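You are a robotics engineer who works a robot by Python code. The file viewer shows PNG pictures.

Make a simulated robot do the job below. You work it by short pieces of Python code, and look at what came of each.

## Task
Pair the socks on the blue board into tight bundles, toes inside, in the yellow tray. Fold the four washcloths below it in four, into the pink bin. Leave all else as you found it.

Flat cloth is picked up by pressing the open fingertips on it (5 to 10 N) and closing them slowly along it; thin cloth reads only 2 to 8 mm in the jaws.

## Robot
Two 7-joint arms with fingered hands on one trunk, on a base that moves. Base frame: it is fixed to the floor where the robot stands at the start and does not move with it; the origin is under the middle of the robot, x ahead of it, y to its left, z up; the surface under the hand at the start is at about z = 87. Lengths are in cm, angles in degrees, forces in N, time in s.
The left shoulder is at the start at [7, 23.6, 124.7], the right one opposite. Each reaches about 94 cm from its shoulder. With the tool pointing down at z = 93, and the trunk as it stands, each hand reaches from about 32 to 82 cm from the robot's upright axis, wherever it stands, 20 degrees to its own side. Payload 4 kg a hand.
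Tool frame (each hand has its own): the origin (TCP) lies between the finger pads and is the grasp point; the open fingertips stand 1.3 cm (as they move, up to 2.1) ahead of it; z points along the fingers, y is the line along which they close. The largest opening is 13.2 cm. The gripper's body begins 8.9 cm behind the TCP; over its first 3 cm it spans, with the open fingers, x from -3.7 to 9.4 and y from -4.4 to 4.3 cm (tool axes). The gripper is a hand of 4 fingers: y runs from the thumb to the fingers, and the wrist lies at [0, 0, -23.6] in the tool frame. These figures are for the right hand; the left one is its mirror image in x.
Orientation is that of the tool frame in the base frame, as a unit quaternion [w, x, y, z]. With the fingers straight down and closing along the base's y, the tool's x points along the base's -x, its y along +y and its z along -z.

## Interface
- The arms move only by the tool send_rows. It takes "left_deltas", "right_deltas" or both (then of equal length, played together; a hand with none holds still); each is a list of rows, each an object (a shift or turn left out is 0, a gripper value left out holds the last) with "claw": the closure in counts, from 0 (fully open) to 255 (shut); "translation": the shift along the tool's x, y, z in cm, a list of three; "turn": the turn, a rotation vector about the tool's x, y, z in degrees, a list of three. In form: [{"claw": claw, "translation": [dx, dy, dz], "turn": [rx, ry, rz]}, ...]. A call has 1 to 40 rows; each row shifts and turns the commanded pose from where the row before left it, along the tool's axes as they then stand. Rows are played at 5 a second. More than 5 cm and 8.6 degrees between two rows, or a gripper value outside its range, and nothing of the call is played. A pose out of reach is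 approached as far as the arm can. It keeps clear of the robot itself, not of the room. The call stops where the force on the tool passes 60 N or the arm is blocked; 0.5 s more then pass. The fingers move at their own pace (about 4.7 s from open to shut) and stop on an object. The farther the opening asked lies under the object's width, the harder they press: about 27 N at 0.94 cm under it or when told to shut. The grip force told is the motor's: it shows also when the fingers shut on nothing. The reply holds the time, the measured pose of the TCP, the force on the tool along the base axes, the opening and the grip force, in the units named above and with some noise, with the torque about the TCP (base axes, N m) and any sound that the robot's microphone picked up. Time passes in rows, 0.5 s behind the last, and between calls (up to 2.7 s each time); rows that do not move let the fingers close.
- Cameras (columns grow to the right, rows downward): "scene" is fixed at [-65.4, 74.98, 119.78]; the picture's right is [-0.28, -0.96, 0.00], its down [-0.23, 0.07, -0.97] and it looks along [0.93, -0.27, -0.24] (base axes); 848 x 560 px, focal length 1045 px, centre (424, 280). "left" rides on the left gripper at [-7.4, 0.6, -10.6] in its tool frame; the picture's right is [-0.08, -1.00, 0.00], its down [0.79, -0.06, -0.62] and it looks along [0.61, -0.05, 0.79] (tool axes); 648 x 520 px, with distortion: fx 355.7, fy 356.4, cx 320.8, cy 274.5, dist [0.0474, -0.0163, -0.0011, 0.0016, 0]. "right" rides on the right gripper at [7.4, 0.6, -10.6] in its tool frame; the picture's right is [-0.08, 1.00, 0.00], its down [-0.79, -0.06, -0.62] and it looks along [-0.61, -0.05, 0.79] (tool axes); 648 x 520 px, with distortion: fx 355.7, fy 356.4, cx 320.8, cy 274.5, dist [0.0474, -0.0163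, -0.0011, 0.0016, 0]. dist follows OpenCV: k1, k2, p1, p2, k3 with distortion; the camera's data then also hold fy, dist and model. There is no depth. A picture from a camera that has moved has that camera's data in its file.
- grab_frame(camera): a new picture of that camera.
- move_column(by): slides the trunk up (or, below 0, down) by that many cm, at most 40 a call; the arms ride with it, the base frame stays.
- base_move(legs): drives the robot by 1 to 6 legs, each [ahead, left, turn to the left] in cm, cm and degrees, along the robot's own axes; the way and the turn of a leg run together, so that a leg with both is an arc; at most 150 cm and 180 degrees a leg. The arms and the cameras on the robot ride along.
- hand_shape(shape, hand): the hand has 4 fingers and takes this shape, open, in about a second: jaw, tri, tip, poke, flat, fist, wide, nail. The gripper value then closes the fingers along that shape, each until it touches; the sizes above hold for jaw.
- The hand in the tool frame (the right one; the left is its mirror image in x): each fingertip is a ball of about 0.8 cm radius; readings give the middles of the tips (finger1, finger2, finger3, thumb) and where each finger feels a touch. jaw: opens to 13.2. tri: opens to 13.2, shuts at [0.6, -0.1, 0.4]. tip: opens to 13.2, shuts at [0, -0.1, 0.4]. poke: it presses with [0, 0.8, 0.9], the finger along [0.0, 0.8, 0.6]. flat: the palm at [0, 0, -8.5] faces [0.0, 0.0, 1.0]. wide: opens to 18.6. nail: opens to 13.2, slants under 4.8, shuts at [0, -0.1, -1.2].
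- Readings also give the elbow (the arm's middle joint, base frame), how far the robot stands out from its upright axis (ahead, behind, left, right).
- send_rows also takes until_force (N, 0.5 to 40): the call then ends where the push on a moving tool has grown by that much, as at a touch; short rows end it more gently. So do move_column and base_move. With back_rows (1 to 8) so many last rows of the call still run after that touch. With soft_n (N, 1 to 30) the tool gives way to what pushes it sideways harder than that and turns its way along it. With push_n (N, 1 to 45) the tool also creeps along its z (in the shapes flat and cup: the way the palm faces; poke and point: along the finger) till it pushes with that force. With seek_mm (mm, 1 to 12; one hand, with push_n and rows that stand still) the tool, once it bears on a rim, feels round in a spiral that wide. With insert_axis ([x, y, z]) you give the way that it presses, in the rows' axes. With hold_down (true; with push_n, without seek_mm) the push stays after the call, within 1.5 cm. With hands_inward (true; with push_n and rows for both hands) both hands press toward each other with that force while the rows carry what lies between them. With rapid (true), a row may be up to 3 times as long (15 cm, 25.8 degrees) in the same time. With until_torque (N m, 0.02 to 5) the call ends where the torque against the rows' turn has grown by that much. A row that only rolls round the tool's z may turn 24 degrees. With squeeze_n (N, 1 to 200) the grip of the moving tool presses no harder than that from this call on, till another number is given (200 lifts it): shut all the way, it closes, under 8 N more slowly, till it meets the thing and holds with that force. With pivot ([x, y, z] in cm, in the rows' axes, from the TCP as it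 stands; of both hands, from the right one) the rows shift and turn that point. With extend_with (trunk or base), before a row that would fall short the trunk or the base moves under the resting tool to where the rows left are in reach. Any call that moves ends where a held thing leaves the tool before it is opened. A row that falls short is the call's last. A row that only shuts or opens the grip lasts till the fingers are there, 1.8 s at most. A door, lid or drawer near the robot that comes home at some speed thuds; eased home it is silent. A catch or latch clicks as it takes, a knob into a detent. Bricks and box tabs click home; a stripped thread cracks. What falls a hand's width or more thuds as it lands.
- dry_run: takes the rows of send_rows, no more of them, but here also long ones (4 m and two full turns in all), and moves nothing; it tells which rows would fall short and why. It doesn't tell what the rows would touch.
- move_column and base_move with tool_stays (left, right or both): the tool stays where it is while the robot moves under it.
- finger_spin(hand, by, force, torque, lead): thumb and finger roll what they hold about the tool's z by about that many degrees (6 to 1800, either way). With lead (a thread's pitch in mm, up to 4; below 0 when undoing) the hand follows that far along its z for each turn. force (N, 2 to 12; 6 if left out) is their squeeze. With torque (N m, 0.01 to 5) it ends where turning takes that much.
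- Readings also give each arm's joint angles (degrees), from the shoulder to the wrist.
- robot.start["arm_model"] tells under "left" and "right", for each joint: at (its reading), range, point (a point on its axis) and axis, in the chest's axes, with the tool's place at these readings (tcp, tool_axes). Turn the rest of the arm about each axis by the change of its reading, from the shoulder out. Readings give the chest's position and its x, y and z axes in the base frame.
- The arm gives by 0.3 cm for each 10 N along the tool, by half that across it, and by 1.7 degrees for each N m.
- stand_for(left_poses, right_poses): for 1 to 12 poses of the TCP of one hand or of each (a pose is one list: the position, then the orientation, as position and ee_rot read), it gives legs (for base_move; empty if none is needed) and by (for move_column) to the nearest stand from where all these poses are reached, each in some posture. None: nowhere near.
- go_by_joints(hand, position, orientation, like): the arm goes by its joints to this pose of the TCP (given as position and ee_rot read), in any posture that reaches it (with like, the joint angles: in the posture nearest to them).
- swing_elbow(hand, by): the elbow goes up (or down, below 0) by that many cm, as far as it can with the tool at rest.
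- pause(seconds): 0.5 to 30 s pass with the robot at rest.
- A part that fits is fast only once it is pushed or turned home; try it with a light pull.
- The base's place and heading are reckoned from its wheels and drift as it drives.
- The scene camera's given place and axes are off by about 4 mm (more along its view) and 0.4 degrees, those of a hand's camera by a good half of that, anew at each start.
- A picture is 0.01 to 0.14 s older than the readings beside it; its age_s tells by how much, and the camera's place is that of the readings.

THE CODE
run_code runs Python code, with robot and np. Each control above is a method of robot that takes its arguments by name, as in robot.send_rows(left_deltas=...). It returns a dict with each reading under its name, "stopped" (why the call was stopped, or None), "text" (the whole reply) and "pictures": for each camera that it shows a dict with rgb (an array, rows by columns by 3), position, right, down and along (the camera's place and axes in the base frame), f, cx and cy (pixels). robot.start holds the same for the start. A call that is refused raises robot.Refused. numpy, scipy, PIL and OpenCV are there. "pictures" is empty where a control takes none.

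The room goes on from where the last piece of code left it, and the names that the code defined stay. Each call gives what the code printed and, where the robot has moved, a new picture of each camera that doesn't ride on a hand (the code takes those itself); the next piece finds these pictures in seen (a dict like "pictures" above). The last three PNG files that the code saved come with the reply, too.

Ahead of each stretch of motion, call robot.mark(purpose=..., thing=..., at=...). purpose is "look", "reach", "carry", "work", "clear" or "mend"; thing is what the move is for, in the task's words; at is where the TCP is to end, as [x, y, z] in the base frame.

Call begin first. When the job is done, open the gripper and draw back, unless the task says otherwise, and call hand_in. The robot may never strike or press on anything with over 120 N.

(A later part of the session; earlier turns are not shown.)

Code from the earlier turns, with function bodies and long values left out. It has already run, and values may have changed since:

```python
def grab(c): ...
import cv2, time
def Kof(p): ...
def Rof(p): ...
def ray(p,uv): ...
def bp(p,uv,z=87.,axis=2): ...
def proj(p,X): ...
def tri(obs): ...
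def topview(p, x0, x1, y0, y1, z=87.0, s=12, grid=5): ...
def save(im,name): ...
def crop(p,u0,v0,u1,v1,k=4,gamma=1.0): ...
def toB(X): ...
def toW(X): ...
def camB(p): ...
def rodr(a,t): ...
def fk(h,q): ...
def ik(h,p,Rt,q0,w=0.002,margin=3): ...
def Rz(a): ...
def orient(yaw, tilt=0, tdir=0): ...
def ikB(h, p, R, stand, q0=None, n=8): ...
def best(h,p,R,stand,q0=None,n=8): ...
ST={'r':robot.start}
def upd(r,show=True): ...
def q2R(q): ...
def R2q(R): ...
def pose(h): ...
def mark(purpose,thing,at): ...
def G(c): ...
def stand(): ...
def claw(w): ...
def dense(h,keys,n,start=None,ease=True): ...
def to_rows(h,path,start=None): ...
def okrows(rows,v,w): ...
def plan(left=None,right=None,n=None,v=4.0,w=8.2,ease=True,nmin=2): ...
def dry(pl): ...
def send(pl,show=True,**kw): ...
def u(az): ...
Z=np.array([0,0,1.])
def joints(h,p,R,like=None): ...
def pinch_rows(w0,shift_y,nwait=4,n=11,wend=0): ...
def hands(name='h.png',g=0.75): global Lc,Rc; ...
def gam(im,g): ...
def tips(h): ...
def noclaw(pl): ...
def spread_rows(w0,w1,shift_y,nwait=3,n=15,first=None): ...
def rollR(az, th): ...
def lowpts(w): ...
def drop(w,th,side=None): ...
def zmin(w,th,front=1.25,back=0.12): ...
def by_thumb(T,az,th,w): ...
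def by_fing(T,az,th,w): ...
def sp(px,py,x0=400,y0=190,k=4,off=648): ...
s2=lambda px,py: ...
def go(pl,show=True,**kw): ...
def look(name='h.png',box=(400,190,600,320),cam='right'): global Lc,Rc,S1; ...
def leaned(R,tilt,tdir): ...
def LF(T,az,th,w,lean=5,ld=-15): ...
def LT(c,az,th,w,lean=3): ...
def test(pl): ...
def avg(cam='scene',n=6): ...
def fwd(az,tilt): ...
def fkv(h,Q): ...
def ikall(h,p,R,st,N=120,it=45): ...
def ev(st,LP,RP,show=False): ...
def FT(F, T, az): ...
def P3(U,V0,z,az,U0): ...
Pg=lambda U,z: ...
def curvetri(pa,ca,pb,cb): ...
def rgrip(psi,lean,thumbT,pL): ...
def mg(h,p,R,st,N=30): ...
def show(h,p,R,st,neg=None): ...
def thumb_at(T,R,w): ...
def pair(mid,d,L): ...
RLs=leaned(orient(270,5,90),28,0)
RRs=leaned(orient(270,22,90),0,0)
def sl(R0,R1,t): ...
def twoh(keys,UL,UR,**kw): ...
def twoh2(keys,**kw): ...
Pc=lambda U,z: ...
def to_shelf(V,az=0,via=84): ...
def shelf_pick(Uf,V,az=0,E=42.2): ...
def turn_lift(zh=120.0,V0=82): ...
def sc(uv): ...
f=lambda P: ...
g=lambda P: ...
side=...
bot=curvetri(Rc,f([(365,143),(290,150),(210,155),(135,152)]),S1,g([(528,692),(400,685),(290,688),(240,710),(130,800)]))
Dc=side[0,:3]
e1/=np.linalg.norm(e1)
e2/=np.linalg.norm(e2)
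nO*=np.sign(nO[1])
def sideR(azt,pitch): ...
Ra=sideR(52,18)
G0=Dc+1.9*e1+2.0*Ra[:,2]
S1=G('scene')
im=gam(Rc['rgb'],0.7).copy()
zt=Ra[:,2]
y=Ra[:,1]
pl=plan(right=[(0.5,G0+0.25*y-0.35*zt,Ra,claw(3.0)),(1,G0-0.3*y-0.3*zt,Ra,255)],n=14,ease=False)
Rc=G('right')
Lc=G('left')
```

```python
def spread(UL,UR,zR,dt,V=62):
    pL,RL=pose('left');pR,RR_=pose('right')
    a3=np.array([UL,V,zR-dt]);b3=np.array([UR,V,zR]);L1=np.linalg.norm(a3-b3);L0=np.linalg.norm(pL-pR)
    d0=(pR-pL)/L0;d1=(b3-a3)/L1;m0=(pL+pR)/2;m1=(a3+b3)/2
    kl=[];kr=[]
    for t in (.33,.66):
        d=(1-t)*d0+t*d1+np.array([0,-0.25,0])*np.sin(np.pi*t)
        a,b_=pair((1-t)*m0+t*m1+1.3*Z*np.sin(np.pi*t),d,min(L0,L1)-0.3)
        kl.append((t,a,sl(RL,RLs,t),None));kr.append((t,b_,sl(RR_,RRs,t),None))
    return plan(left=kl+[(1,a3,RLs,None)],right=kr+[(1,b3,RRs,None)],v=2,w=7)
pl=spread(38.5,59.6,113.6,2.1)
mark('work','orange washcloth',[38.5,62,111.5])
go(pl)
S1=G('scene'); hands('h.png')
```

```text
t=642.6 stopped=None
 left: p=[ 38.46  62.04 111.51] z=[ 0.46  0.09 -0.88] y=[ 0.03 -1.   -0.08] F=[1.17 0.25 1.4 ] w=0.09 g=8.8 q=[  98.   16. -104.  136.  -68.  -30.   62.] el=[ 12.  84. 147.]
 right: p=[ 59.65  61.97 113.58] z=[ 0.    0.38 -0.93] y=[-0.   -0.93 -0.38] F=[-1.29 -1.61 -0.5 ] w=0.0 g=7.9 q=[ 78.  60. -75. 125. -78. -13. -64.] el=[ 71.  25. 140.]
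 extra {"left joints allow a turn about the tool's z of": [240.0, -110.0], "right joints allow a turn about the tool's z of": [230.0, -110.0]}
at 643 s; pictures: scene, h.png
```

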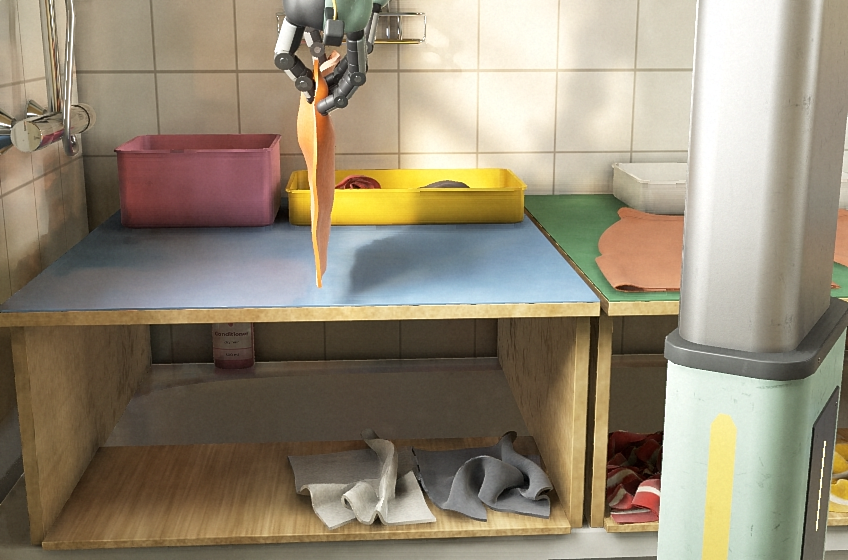

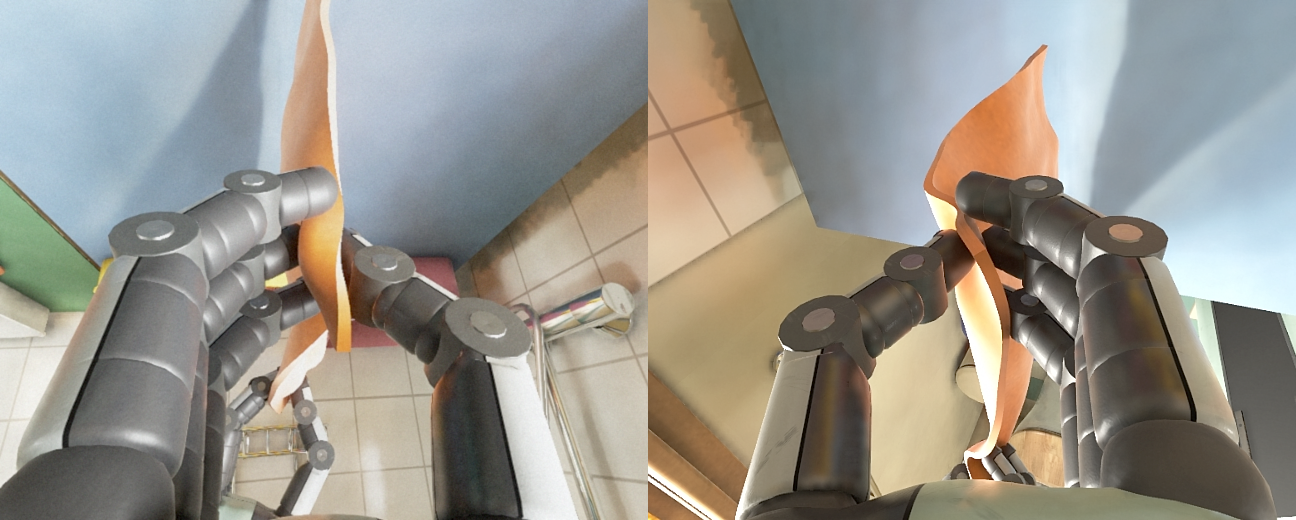

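```python
print('near',bp(S1,sc((320,287)),36.3,0),'far',bp(Rc,(398,45),89.7))
def two(keys,**kw):
    # keys: s,(UL,VL,zL),(UR,VR,zR),tiltL,tiltR,leanL,claw
    L=[(s,a,leaned(orient(270,tl,90),ln,0),c) for s,a,b_,tl,tr,ln,c in keys]
    Rr_=[(s,b_,orient(270,tr,90),c) for s,a,b_,tl,tr,ln,c in keys]
    return plan(left=L,right=Rr_,**kw)
UL,UR,dt=38.5,59.55,2.1
pl=two([(0.18,[UL,64.5,110.3-dt],[UR,64.5,110.3],5,18,26,None),(0.55,[UL,73,103-dt],[UR,73,103],0,14,22,None),(1,[UL,80.8,97.5-dt],[UR,81,97.5],-5,10,18,None)],v=2.0,w=5)
mark('work','orange washcloth',[UL,81,95.4])
go(pl)
S1=G('scene'); hands('h.png')
save(np.hstack([topview(Lc,30,70,52,92,87.8,16),topview(Rc,30,70,52,92,87.8,16)]),'t.png'); save(crop(S1,130,200,370,330,4,0.8),'c.png')
```

```text
near [36.3  62.94 89.8 ] far [63.18 64.74 89.7 ]
t=647.9 stopped=None
 left: p=[38.45 80.77 95.28] z=[ 0.31 -0.09 -0.95] y=[-0.02 -1.    0.09] F=[1.4  0.61 1.6 ] w=0.09 g=8.2 q=[  84.   31. -114.   95.  -44.   -6.    7.] el=[  4.  87. 138.]
 right: p=[59.39 81.06 97.41] z=[ 0.    0.17 -0.99] y=[ 0.   -0.99 -0.17] F=[-2.04 -1.46 -0.9 ] w=0.0 g=8.1 q=[ 79.  17. -98.  62. -66.  -6. -81.] el=[ 62.  48. 136.]
 extra {"left joints allow a turn about the tool's z of": [190.0, -180.0], "right joints allow a turn about the tool's z of": [280.0, -120.0]}
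at 648 s; pictures: scene, h.png, t.png, c.png
```

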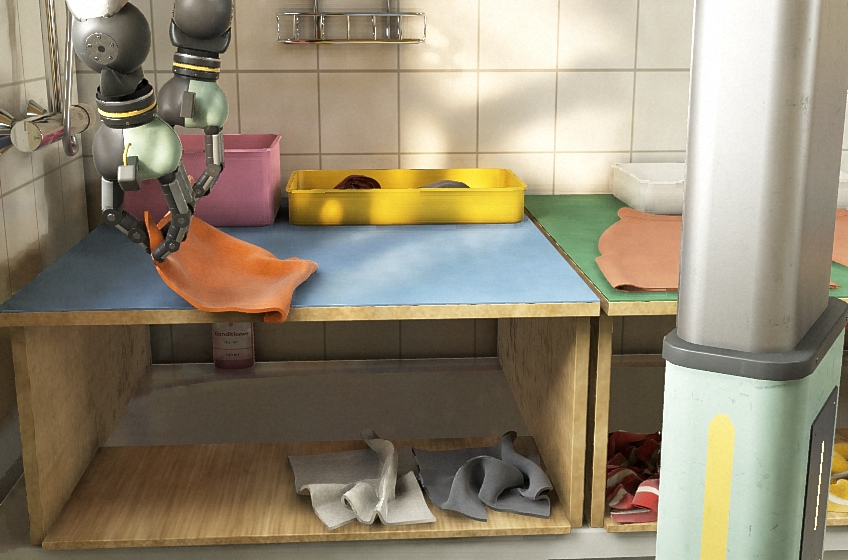

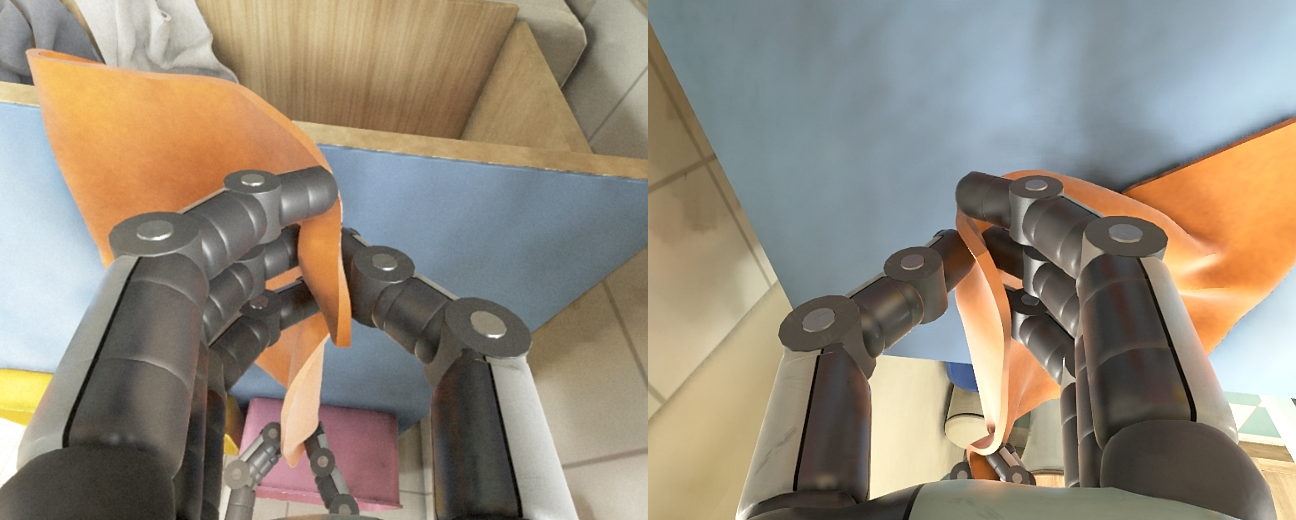

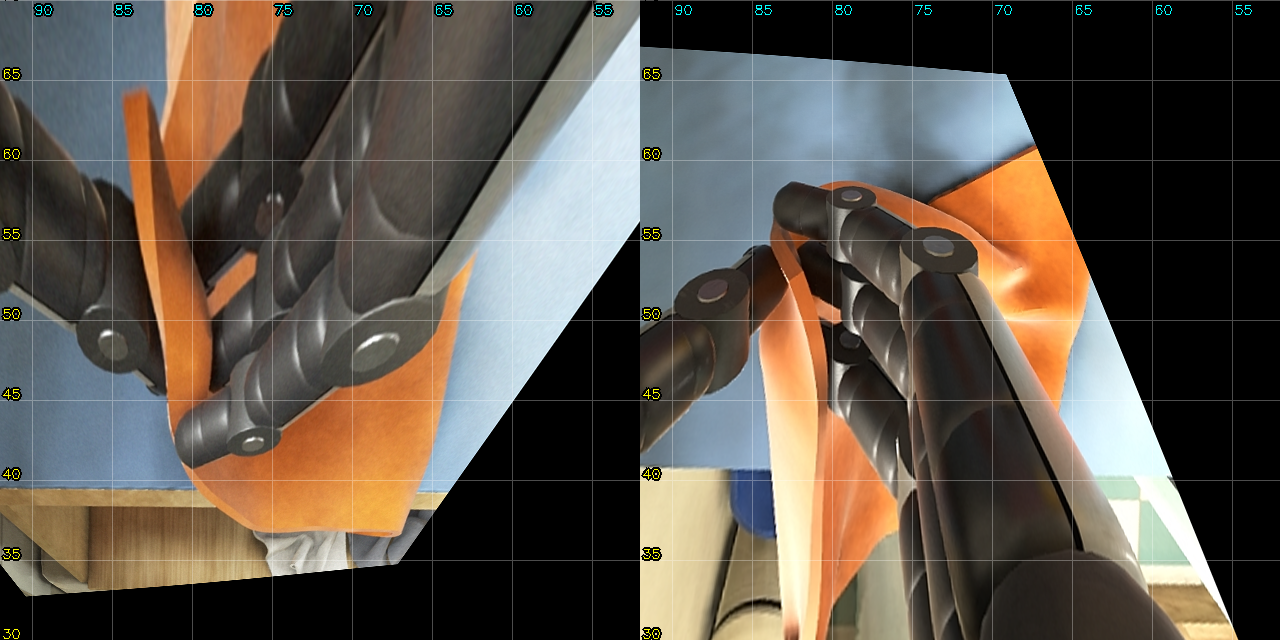

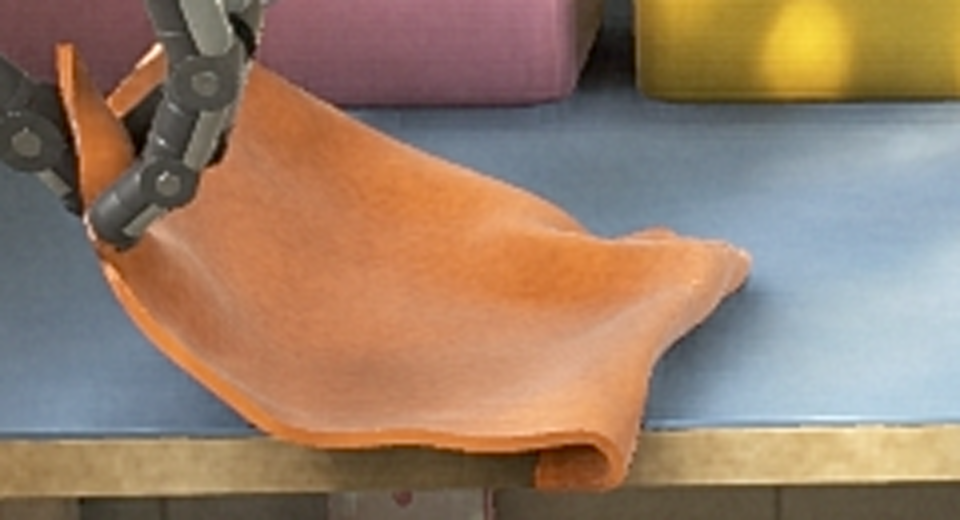

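```python
mark('mend','orange washcloth',[UL,60,111.6])
UR=59.35
for tr in (6,10,14,18):
    pl=two([(0.5,[UL,72,108.5-dt],[UR,72,108.5],0,tr,22,None),(1,[UL,61,113.8-dt],[UR,61,113.8],3,tr,26,None)],v=2.2,w=5)
    ok,t=test(pl);print(tr,ok,t)
    if ok: break
go(pl)
upd(robot.pause(seconds=1.0),False)
S1=G('scene'); hands('h.png'); save(crop(S1,270,30,400,310,3,0.8),'c.png')
```

```text
6 True every row is in reach
t=651.5 stopped=None
 left: p=[ 38.52  60.84 111.72] z=[ 0.43  0.05 -0.9 ] y=[ 0.02 -1.   -0.05] F=[0.45 0.3  1.4 ] w=0.09 g=7.9 q=[  99.   15. -103.  135.  -67.  -26.   62.] el=[ 13.  84. 148.]
 right: p=[ 59.52  60.81 113.8 ] z=[ 0.    0.11 -0.99] y=[-0.   -0.99 -0.11] F=[-0.73 -1.38 -0.7 ] w=0.0 g=8.1 q=[ 110.   48. -112.  117.  -73.    5.  -57.] el=[ 70.  31. 150.]
 extra {"left joints allow a turn about the tool's z of": [240.0, -110.0], "right joints allow a turn about the tool's z of": [230.0, -120.0]}
at 653 s; pictures: scene, h.png, c.png
```

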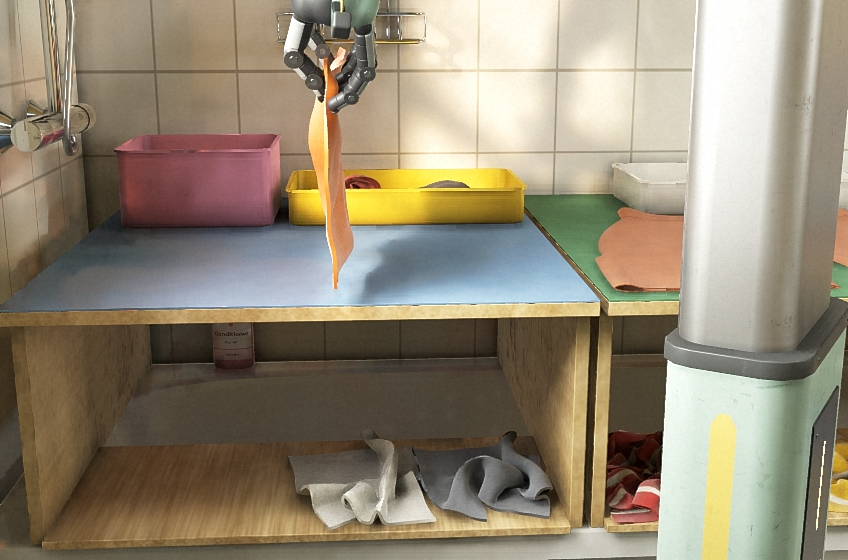

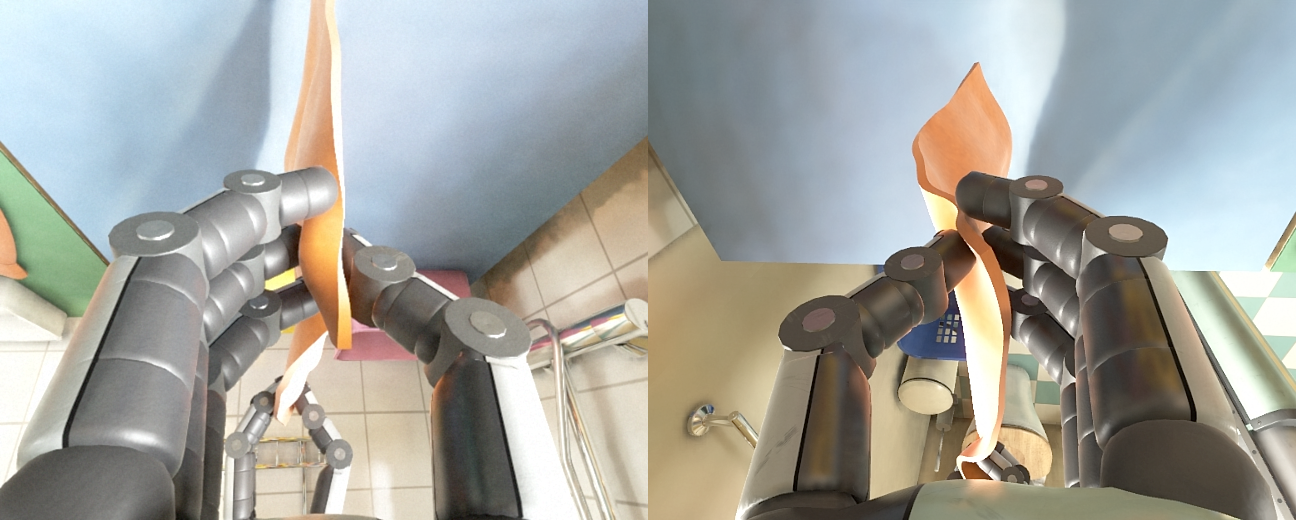

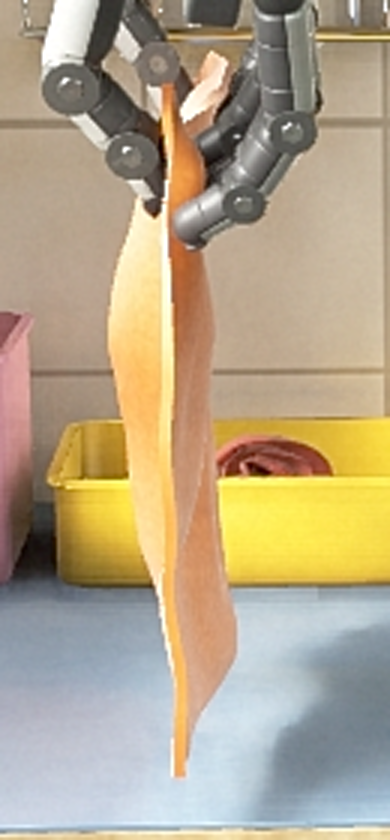

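```python
def lay(UL,UR,dt,zc,V1=85):
    K=[(0.12,62.5,zc+0.2,3,6,26),(0.28,66.5,zc-1.1,0,5,25),(0.5,72.3,zc-4.6,-3,3,23),(0.77,79,zc-10,-5,3,20),(1,V1,zc-14.2,-6,5,18)]
    return two([(s,[UL,V,z-dt],[UR,V+0.2,z],tl,tr,ln,None) for s,V,z,tl,tr,ln in K],v=1.7,w=5)
pl=lay(UL,UR,1.8,111.4); print(len(pl['left_deltas']))
mark('work','orange washcloth',[UL,85,95.4])
go(pl)
S1=G('scene'); hands('h.png')
save(np.hstack([topview(Lc,30,70,56,96,87.8,16),topview(Rc,30,70,56,96,87.8,16)]),'t.png'); save(crop(S1,100,200,340,330,4,0.8),'c.png')
```

```text
25
t=659.4 stopped=None
 left: p=[38.53 85.07 95.43] z=[ 0.31 -0.1  -0.94] y=[-0.03 -0.99  0.1 ] F=[0.66 0.24 1.5 ] w=0.06 g=7.5 q=[  83.   31. -114.   88.  -44.    0.    1.] el=[  3.  87. 138.]
 right: p=[59.3  85.16 97.18] z=[-0.    0.08 -1.  ] y=[ 0.   -1.   -0.08] F=[-1.49 -1.14 -0.3 ] w=0.0 g=8.1 q=[  85.   -2. -124.   37.  -59.   22.  -78.] el=[ 53.  55. 138.]
 extra {"left joints allow a turn about the tool's z of": [190.0, -190.0], "right joints allow a turn about the tool's z of": [290.0, -110.0]}
at 660 s; pictures: scene, h.png, t.png, c.png
```

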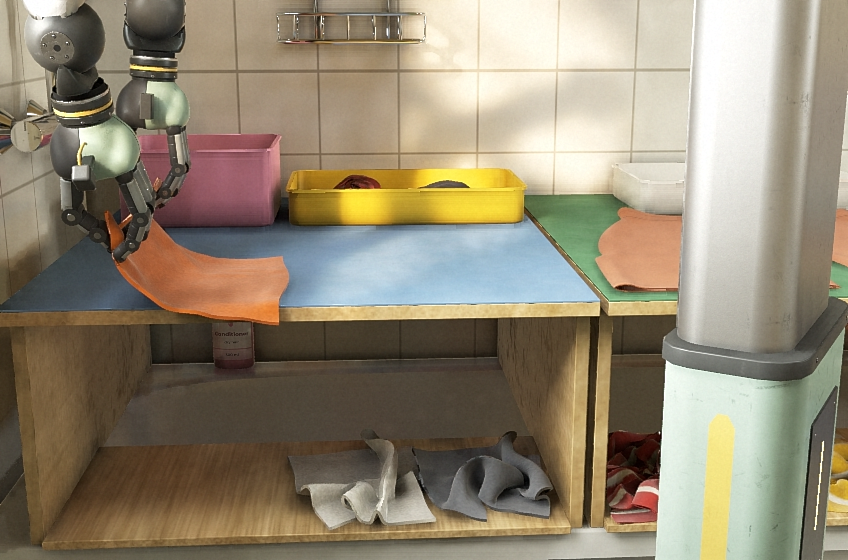

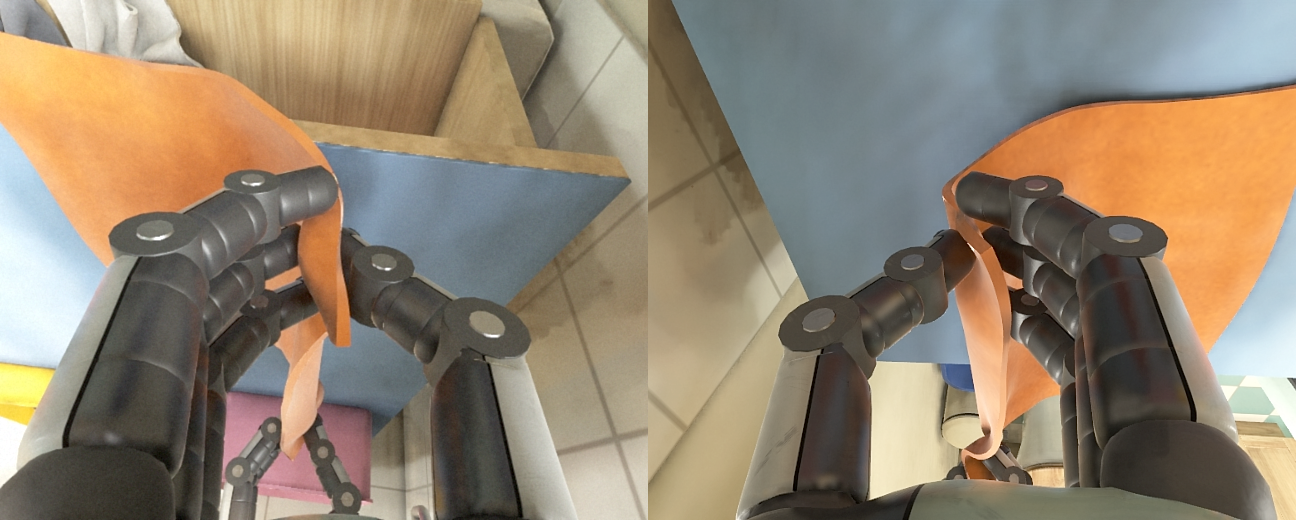

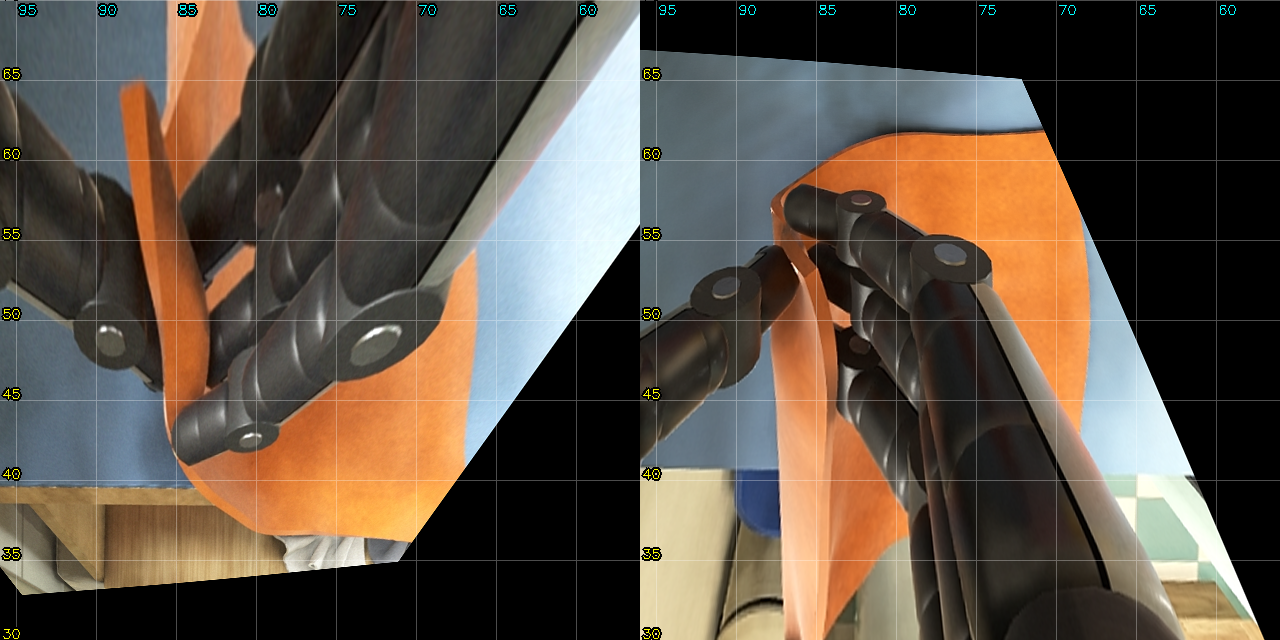

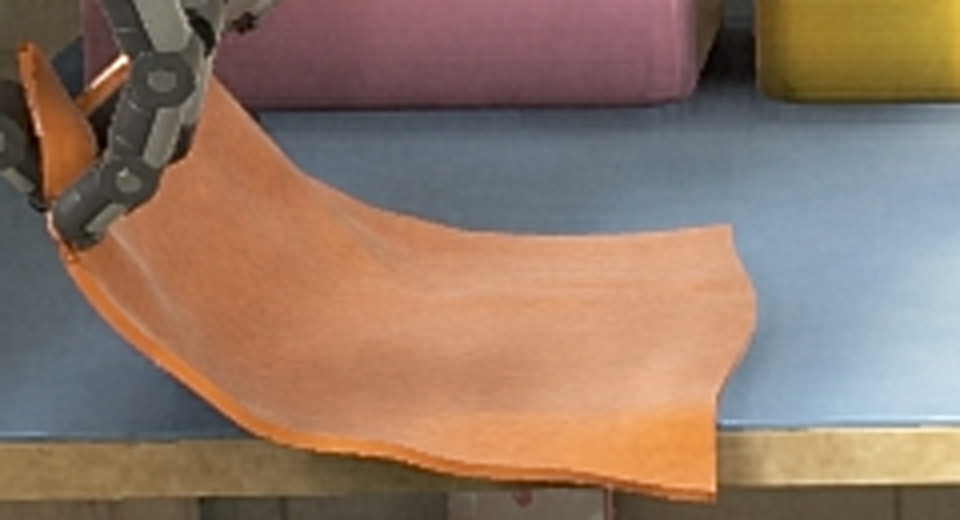

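```python
def foldback(VL,VR,UL,UR,dt):
    return two([(0.35,[UL,VL+8.3+0.4,99-dt],[UR,VR+9.3,99],3,16,18,None),(0.7,[UL,VL+3.2,95.6-0.7*dt],[UR,VR+3.8,95.6],12,22,16,None),(1,[UL,VL+0.5,90.9],[UR,VR+0.5,90.9],22,25,12,None)],v=1.8,w=5)
VL,VR=71.4,71.0
pl=foldback(VL,VR,UL,UR+0.1,1.8)
mark('work','orange washcloth',[UL,VL,90])
go(pl)
S1=G('scene'); hands('h.png')
save(np.hstack([topview(Lc,32,50,60,86,87.8,25,2),topview(Rc,50,68,60,86,87.8,25,2)]),'t.png');save(crop(S1,140,200,340,330,4,0.8),'c.png')
```

```text
t=663.8 stopped=None
 left: p=[38.47 71.98 90.86] z=[ 0.19  0.38 -0.91] y=[ 0.08 -0.93 -0.37] F=[0.49 0.1  0.8 ] w=0.06 g=8.1 q=[  77.    5. -119.   99.  -68.  -42.   44.] el=[ 17.  80. 133.]
 right: p=[59.45 71.6  90.84] z=[ 0.    0.42 -0.91] y=[ 0.   -0.91 -0.42] F=[-1.38 -2.14 -0.2 ] w=0.0 g=7.9 q=[  79.   38. -119.   94.  -30.  -18.  -78.] el=[ 68.  37. 136.]
 extra {"left joints allow a turn about the tool's z of": [230.0, -140.0], "right joints allow a turn about the tool's z of": [360.0, -110.0]}
at 664 s; pictures: scene, h.png, t.png, c.png
```

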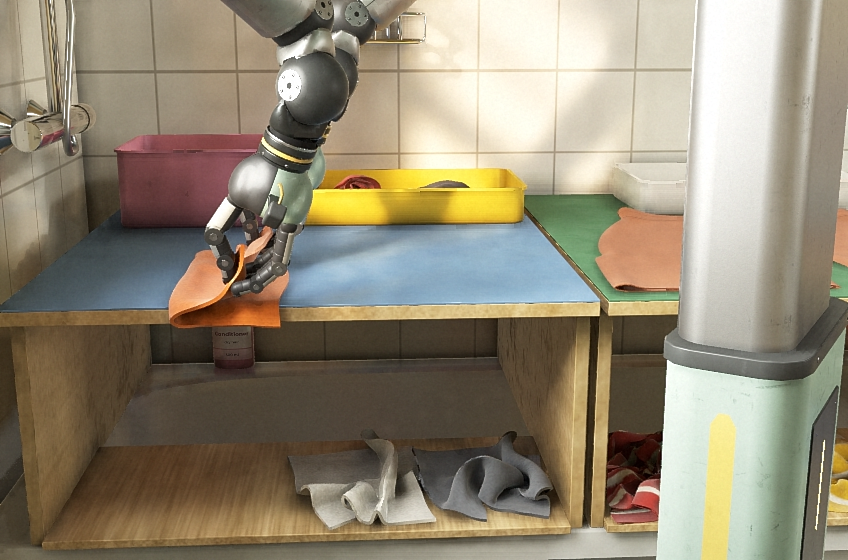

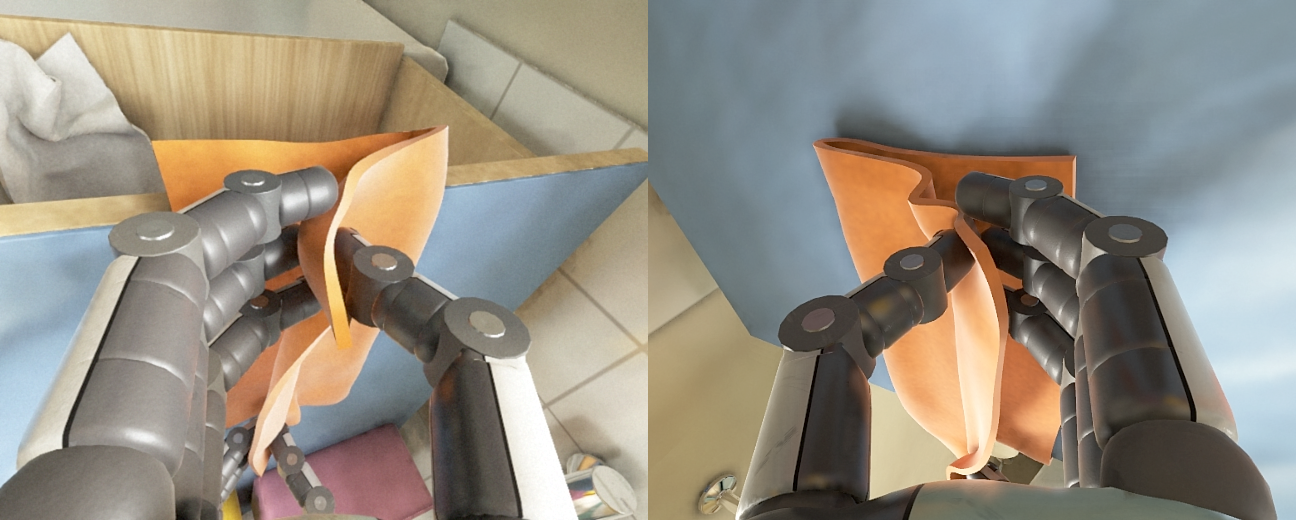

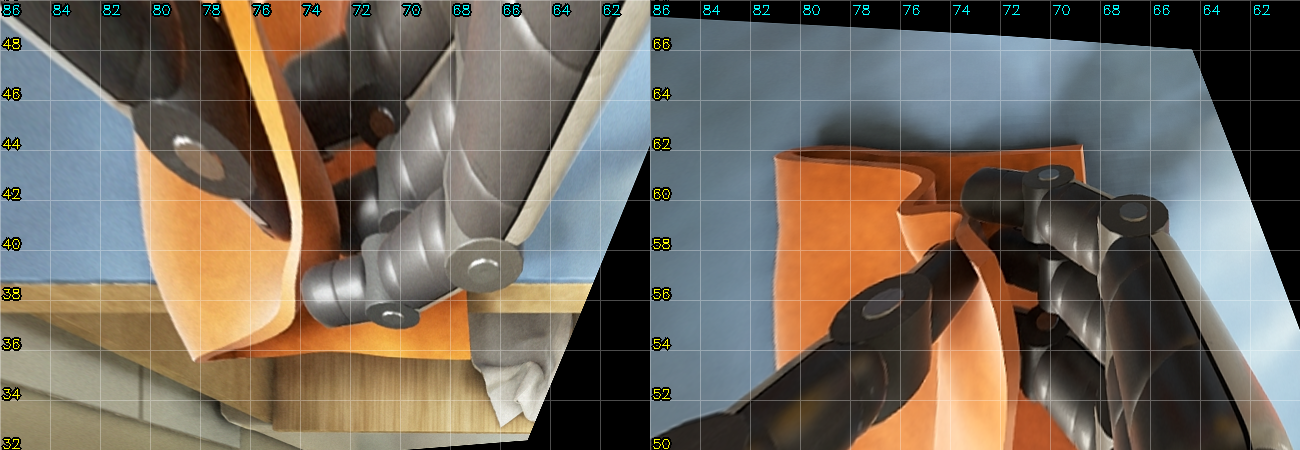

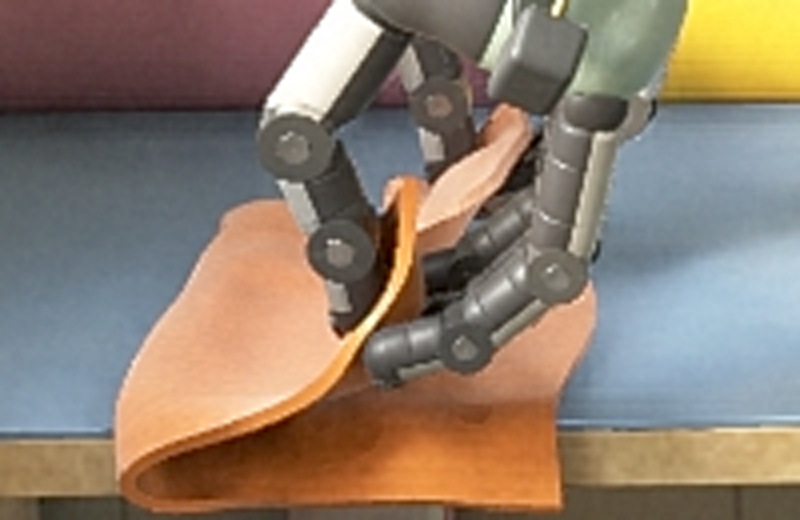

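```python
def release1(VL,VR,UL,UR,wL=4.6,wR=3.2):
    L=[(0.18,[UL,VL,89.9],leaned(orient(270,20,90),10,0),255),(0.6,[UL-0.1,VL-wL/2,90.2],leaned(orient(270,7,90),8,0),claw(wL)),(0.76,[UL-0.4,VL-wL/2-0.6,92],leaned(orient(270,5,90),12,0),claw(wL+0.8)),(1,[34.5,VL-2.5,99],leaned(orient(270,5,90),22,0),claw(wL+0.8))]
    Rr_=[(0.18,[UR,VR,89.9],orient(270,22,90),255),(0.6,[UR,VR-wR/2,90.2],orient(270,10,90),claw(wR)),(0.76,[UR+0.1,VR-wR/2-0.6,92],orient(270,8,90),claw(wR+1)),(1,[UR+2,VR-3,99],orient(270,12,90),claw(5))]
    return plan(left=L,right=Rr_,v=2.4,w=5,nmin=18,ease=False)
mark('clear','orange washcloth',[34.5,69,99])
go(release1(71.2,71.4,UL,UR+0.1),squeeze_n=12)
S1=G('scene'); hands('h.png')
save(np.hstack([topview(Lc,32,68,60,86,88.3,20,2),topview(Rc,32,68,60,86,88.3,20,2)]),'t.png')
```

```text
t=668.6 stopped=None
 left: p=[34.45 68.65 99.01] z=[ 0.37  0.08 -0.92] y=[ 0.03 -1.   -0.08] F=[-0.2   0.47  1.2 ] w=5.33 g=0.0 q=[  84.   29. -114.  124.  -53.  -36.   31.] el=[  5.  87. 138.]
 right: p=[61.41 68.24 99.01] z=[-0.    0.21 -0.98] y=[-0.   -0.98 -0.21] F=[-0.34 -1.3  -0.2 ] w=4.93 g=0.1 q=[  92.   39. -117.   98.  -53.   -7.  -68.] el=[ 69.  37. 142.]
 extra {"left joints allow a turn about the tool's z of": [210.0, -150.0], "right joints allow a turn about the tool's z of": [250.0, -110.0]}
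at 669 s; pictures: scene, h.png, t.png
```

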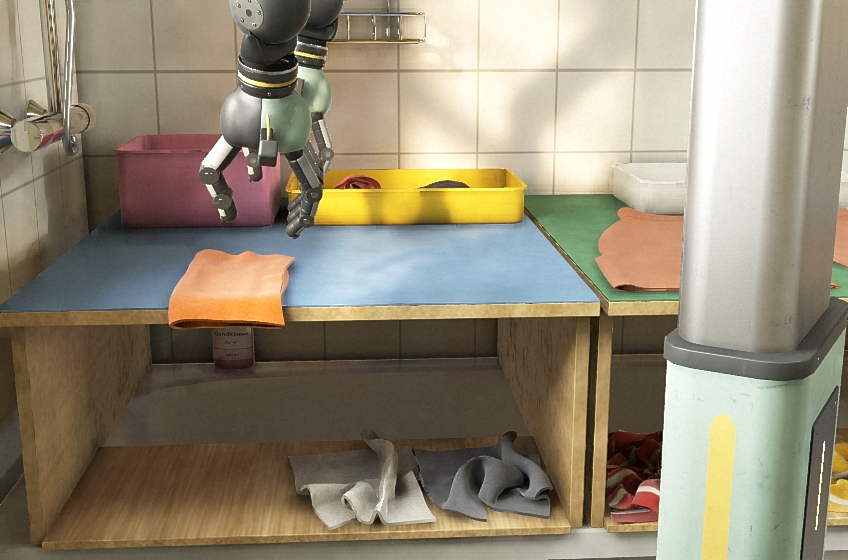

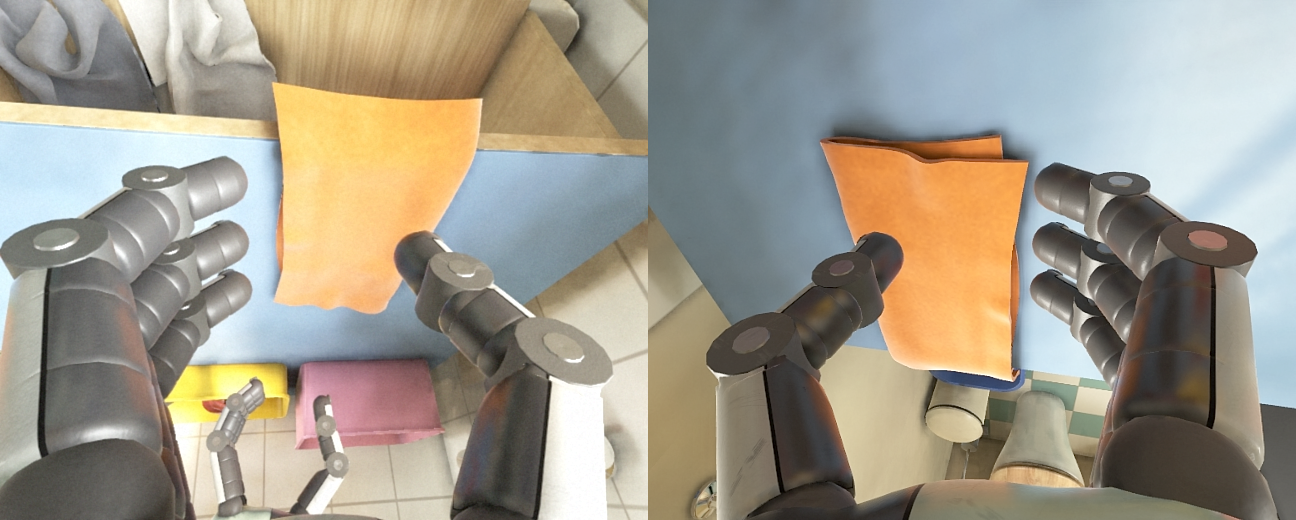

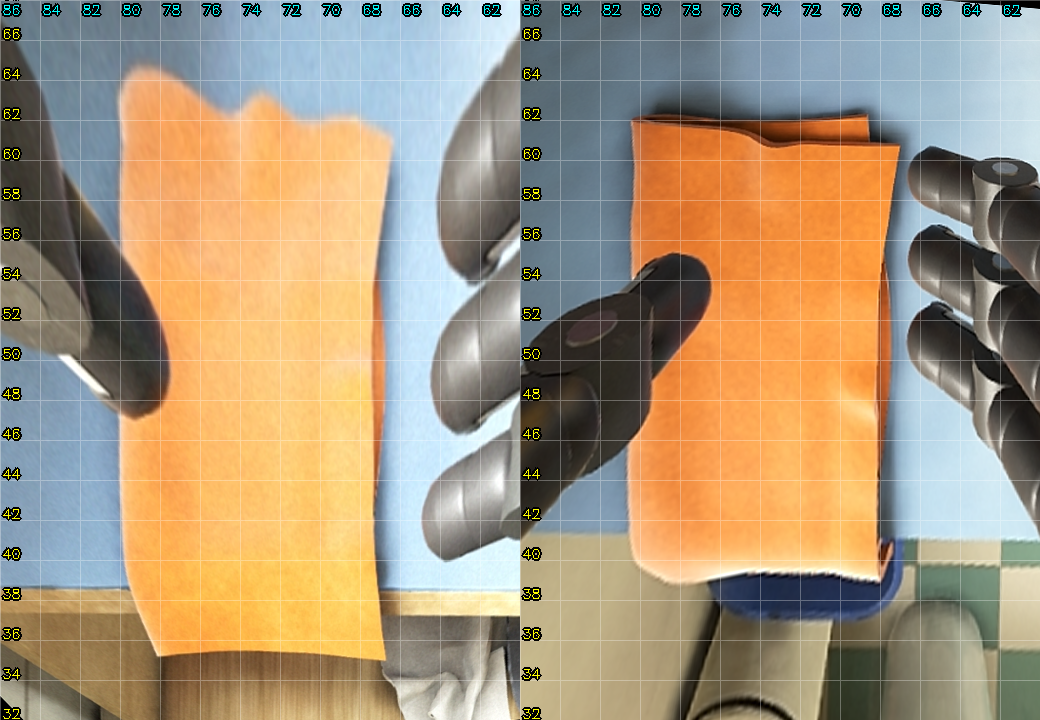

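```python
print(bp(S1,sc((230,327)),36.2,0))
Vc=73.6
def to_end(zt=84.0,zf=90.2):
    p1,R1,c1=FT(Pc(35.4,zf),Pc(33.2,zt),0)
    return plan(left=[(0.55,[32.3,Vc-1.5,93],leaned(orient(325),45,0),None),(1,p1,R1,c1)],right=[(1,[62,58,119],leaned(orient(200),35,85),claw(4))],v=2.6,w=8)
mark('reach','orange washcloth',[38,Vc,87.8])
go(to_end())
look('h.png',(130,220,360,360),'left')
```

```text
[36.2  73.29 85.29]
t=672.8 stopped=None
 left: p=[33.84 73.74 87.3 ] z=[ 0.95  0.   -0.3 ] y=[ 0.3  -0.    0.95] F=[-0.27 -0.16  1.7 ] w=4.93 g=0.1 q=[  33.   45. -106.   88.   34.   11.   48.] el=[-12.  77. 120.]
 right: p=[ 62.11  58.07 118.93] z=[ 0.05  0.57 -0.82] y=[-0.93 -0.27 -0.24] F=[-0.73 -2.3   0.  ] w=4.03 g=0.1 q=[ 105.   80. -101.  137.  -59.  -11.   -1.] el=[ 69.  13. 145.]
 extra {"left joints allow a turn about the tool's z of": [230.0, -190.0], "right joints allow a turn about the tool's z of": [170.0, -170.0]}
at 673 s; pictures: scene, h.png
```

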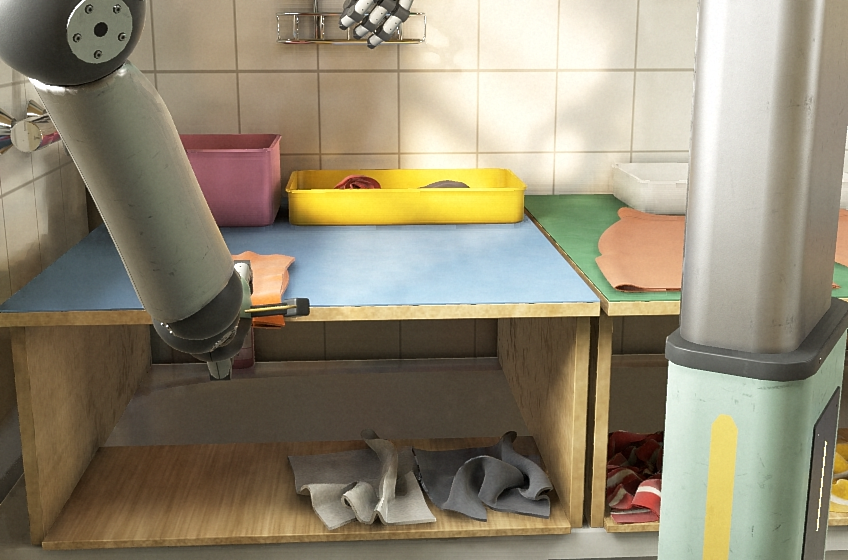

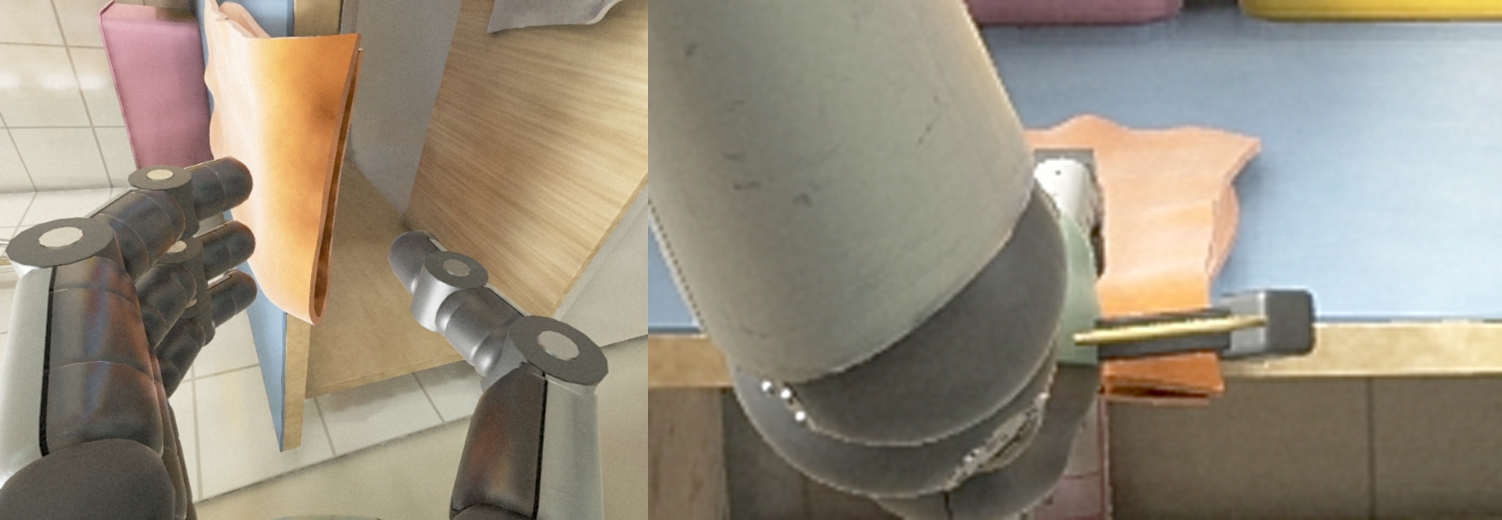

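```python
def end_pick(zt=84.1):
    k=[(0.4,*FT(Pc(39.2,90.0),Pc(37.8,zt),0)),(0.87,*FT(Pc(38.9,88.9),Pc(37.95,86.4),0))]
    k.append((1,k[-1][1],k[-1][2],255))
    pl=plan(left=k,n=15,ease=False); pl['left_deltas']+=[{}]*2
    go(pl,squeeze_n=8)
end_pick()
look('h0.png',(130,220,360,360),'left')
if 0.7<ST['r']['left_gripper_width']<2:
    mark('work','orange washcloth',[46,Vc,91.3])
    go(plan(left=[(0.3,Pc(35.5,90),fwd(0,66),None),(0.7,Pc(31.5,95),fwd(0,52),None),(1,Pc(31.5,99),fwd(0,40),None)],v=1.8,w=5))
    look('h.png',(130,180,360,360),'left')
    save(topview(Lc,32,60,60,86,88.3,25,2),'t.png')
```

```text
t=676.7 stopped=None
 left: p=[37.96 73.51 87.87] z=[ 0.96  0.   -0.28] y=[ 0.28 -0.    0.96] F=[-0.15 -0.75  4.  ] w=0.84 g=8.8 q=[  35.   41. -105.   86.   33.    9.   50.] el=[ -9.  77. 119.]
 right: p=[ 62.05  58.   118.99] z=[ 0.05  0.57 -0.82] y=[-0.93 -0.27 -0.24] F=[-0.82 -1.91  0.5 ] w=4.03 g=0.1 q=[ 105.   80. -101.  137.  -59.  -11.   -0.] el=[ 69.  13. 145.]
 extra {'left_mean force': [-0.53, -0.52, 3.66], 'right_mean force': [-1.04, -1.71, 0.47], "left joints allow a turn about the tool's z of": [240.0, -190.0]}
t=679.9 stopped=None
 left: p=[31.57 73.66 98.95] z=[ 0.64 -0.   -0.77] y=[0.77 0.   0.64] F=[-0.31  0.03  0.7 ] w=0.19 g=7.7 q=[  63.   58. -103.  126.  -21.  -29.   74.] el=[-14.  84. 133.]
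 right: p=[ 62.06  58.03 118.98] z=[ 0.05  0.57 -0.82] y=[-0.93 -0.27 -0.24] F=[-0.83 -2.33  0.5 ] w=4.03 g=0.0 q=[ 105.   80. -101.  137.  -59.  -11.   -0.] el=[ 69.  13. 145.]
 extra {"left joints allow a turn about the tool's z of": [250.0, -100.0]}
at 680 s; pictures: scene, h0.png, h.png, t.png
```

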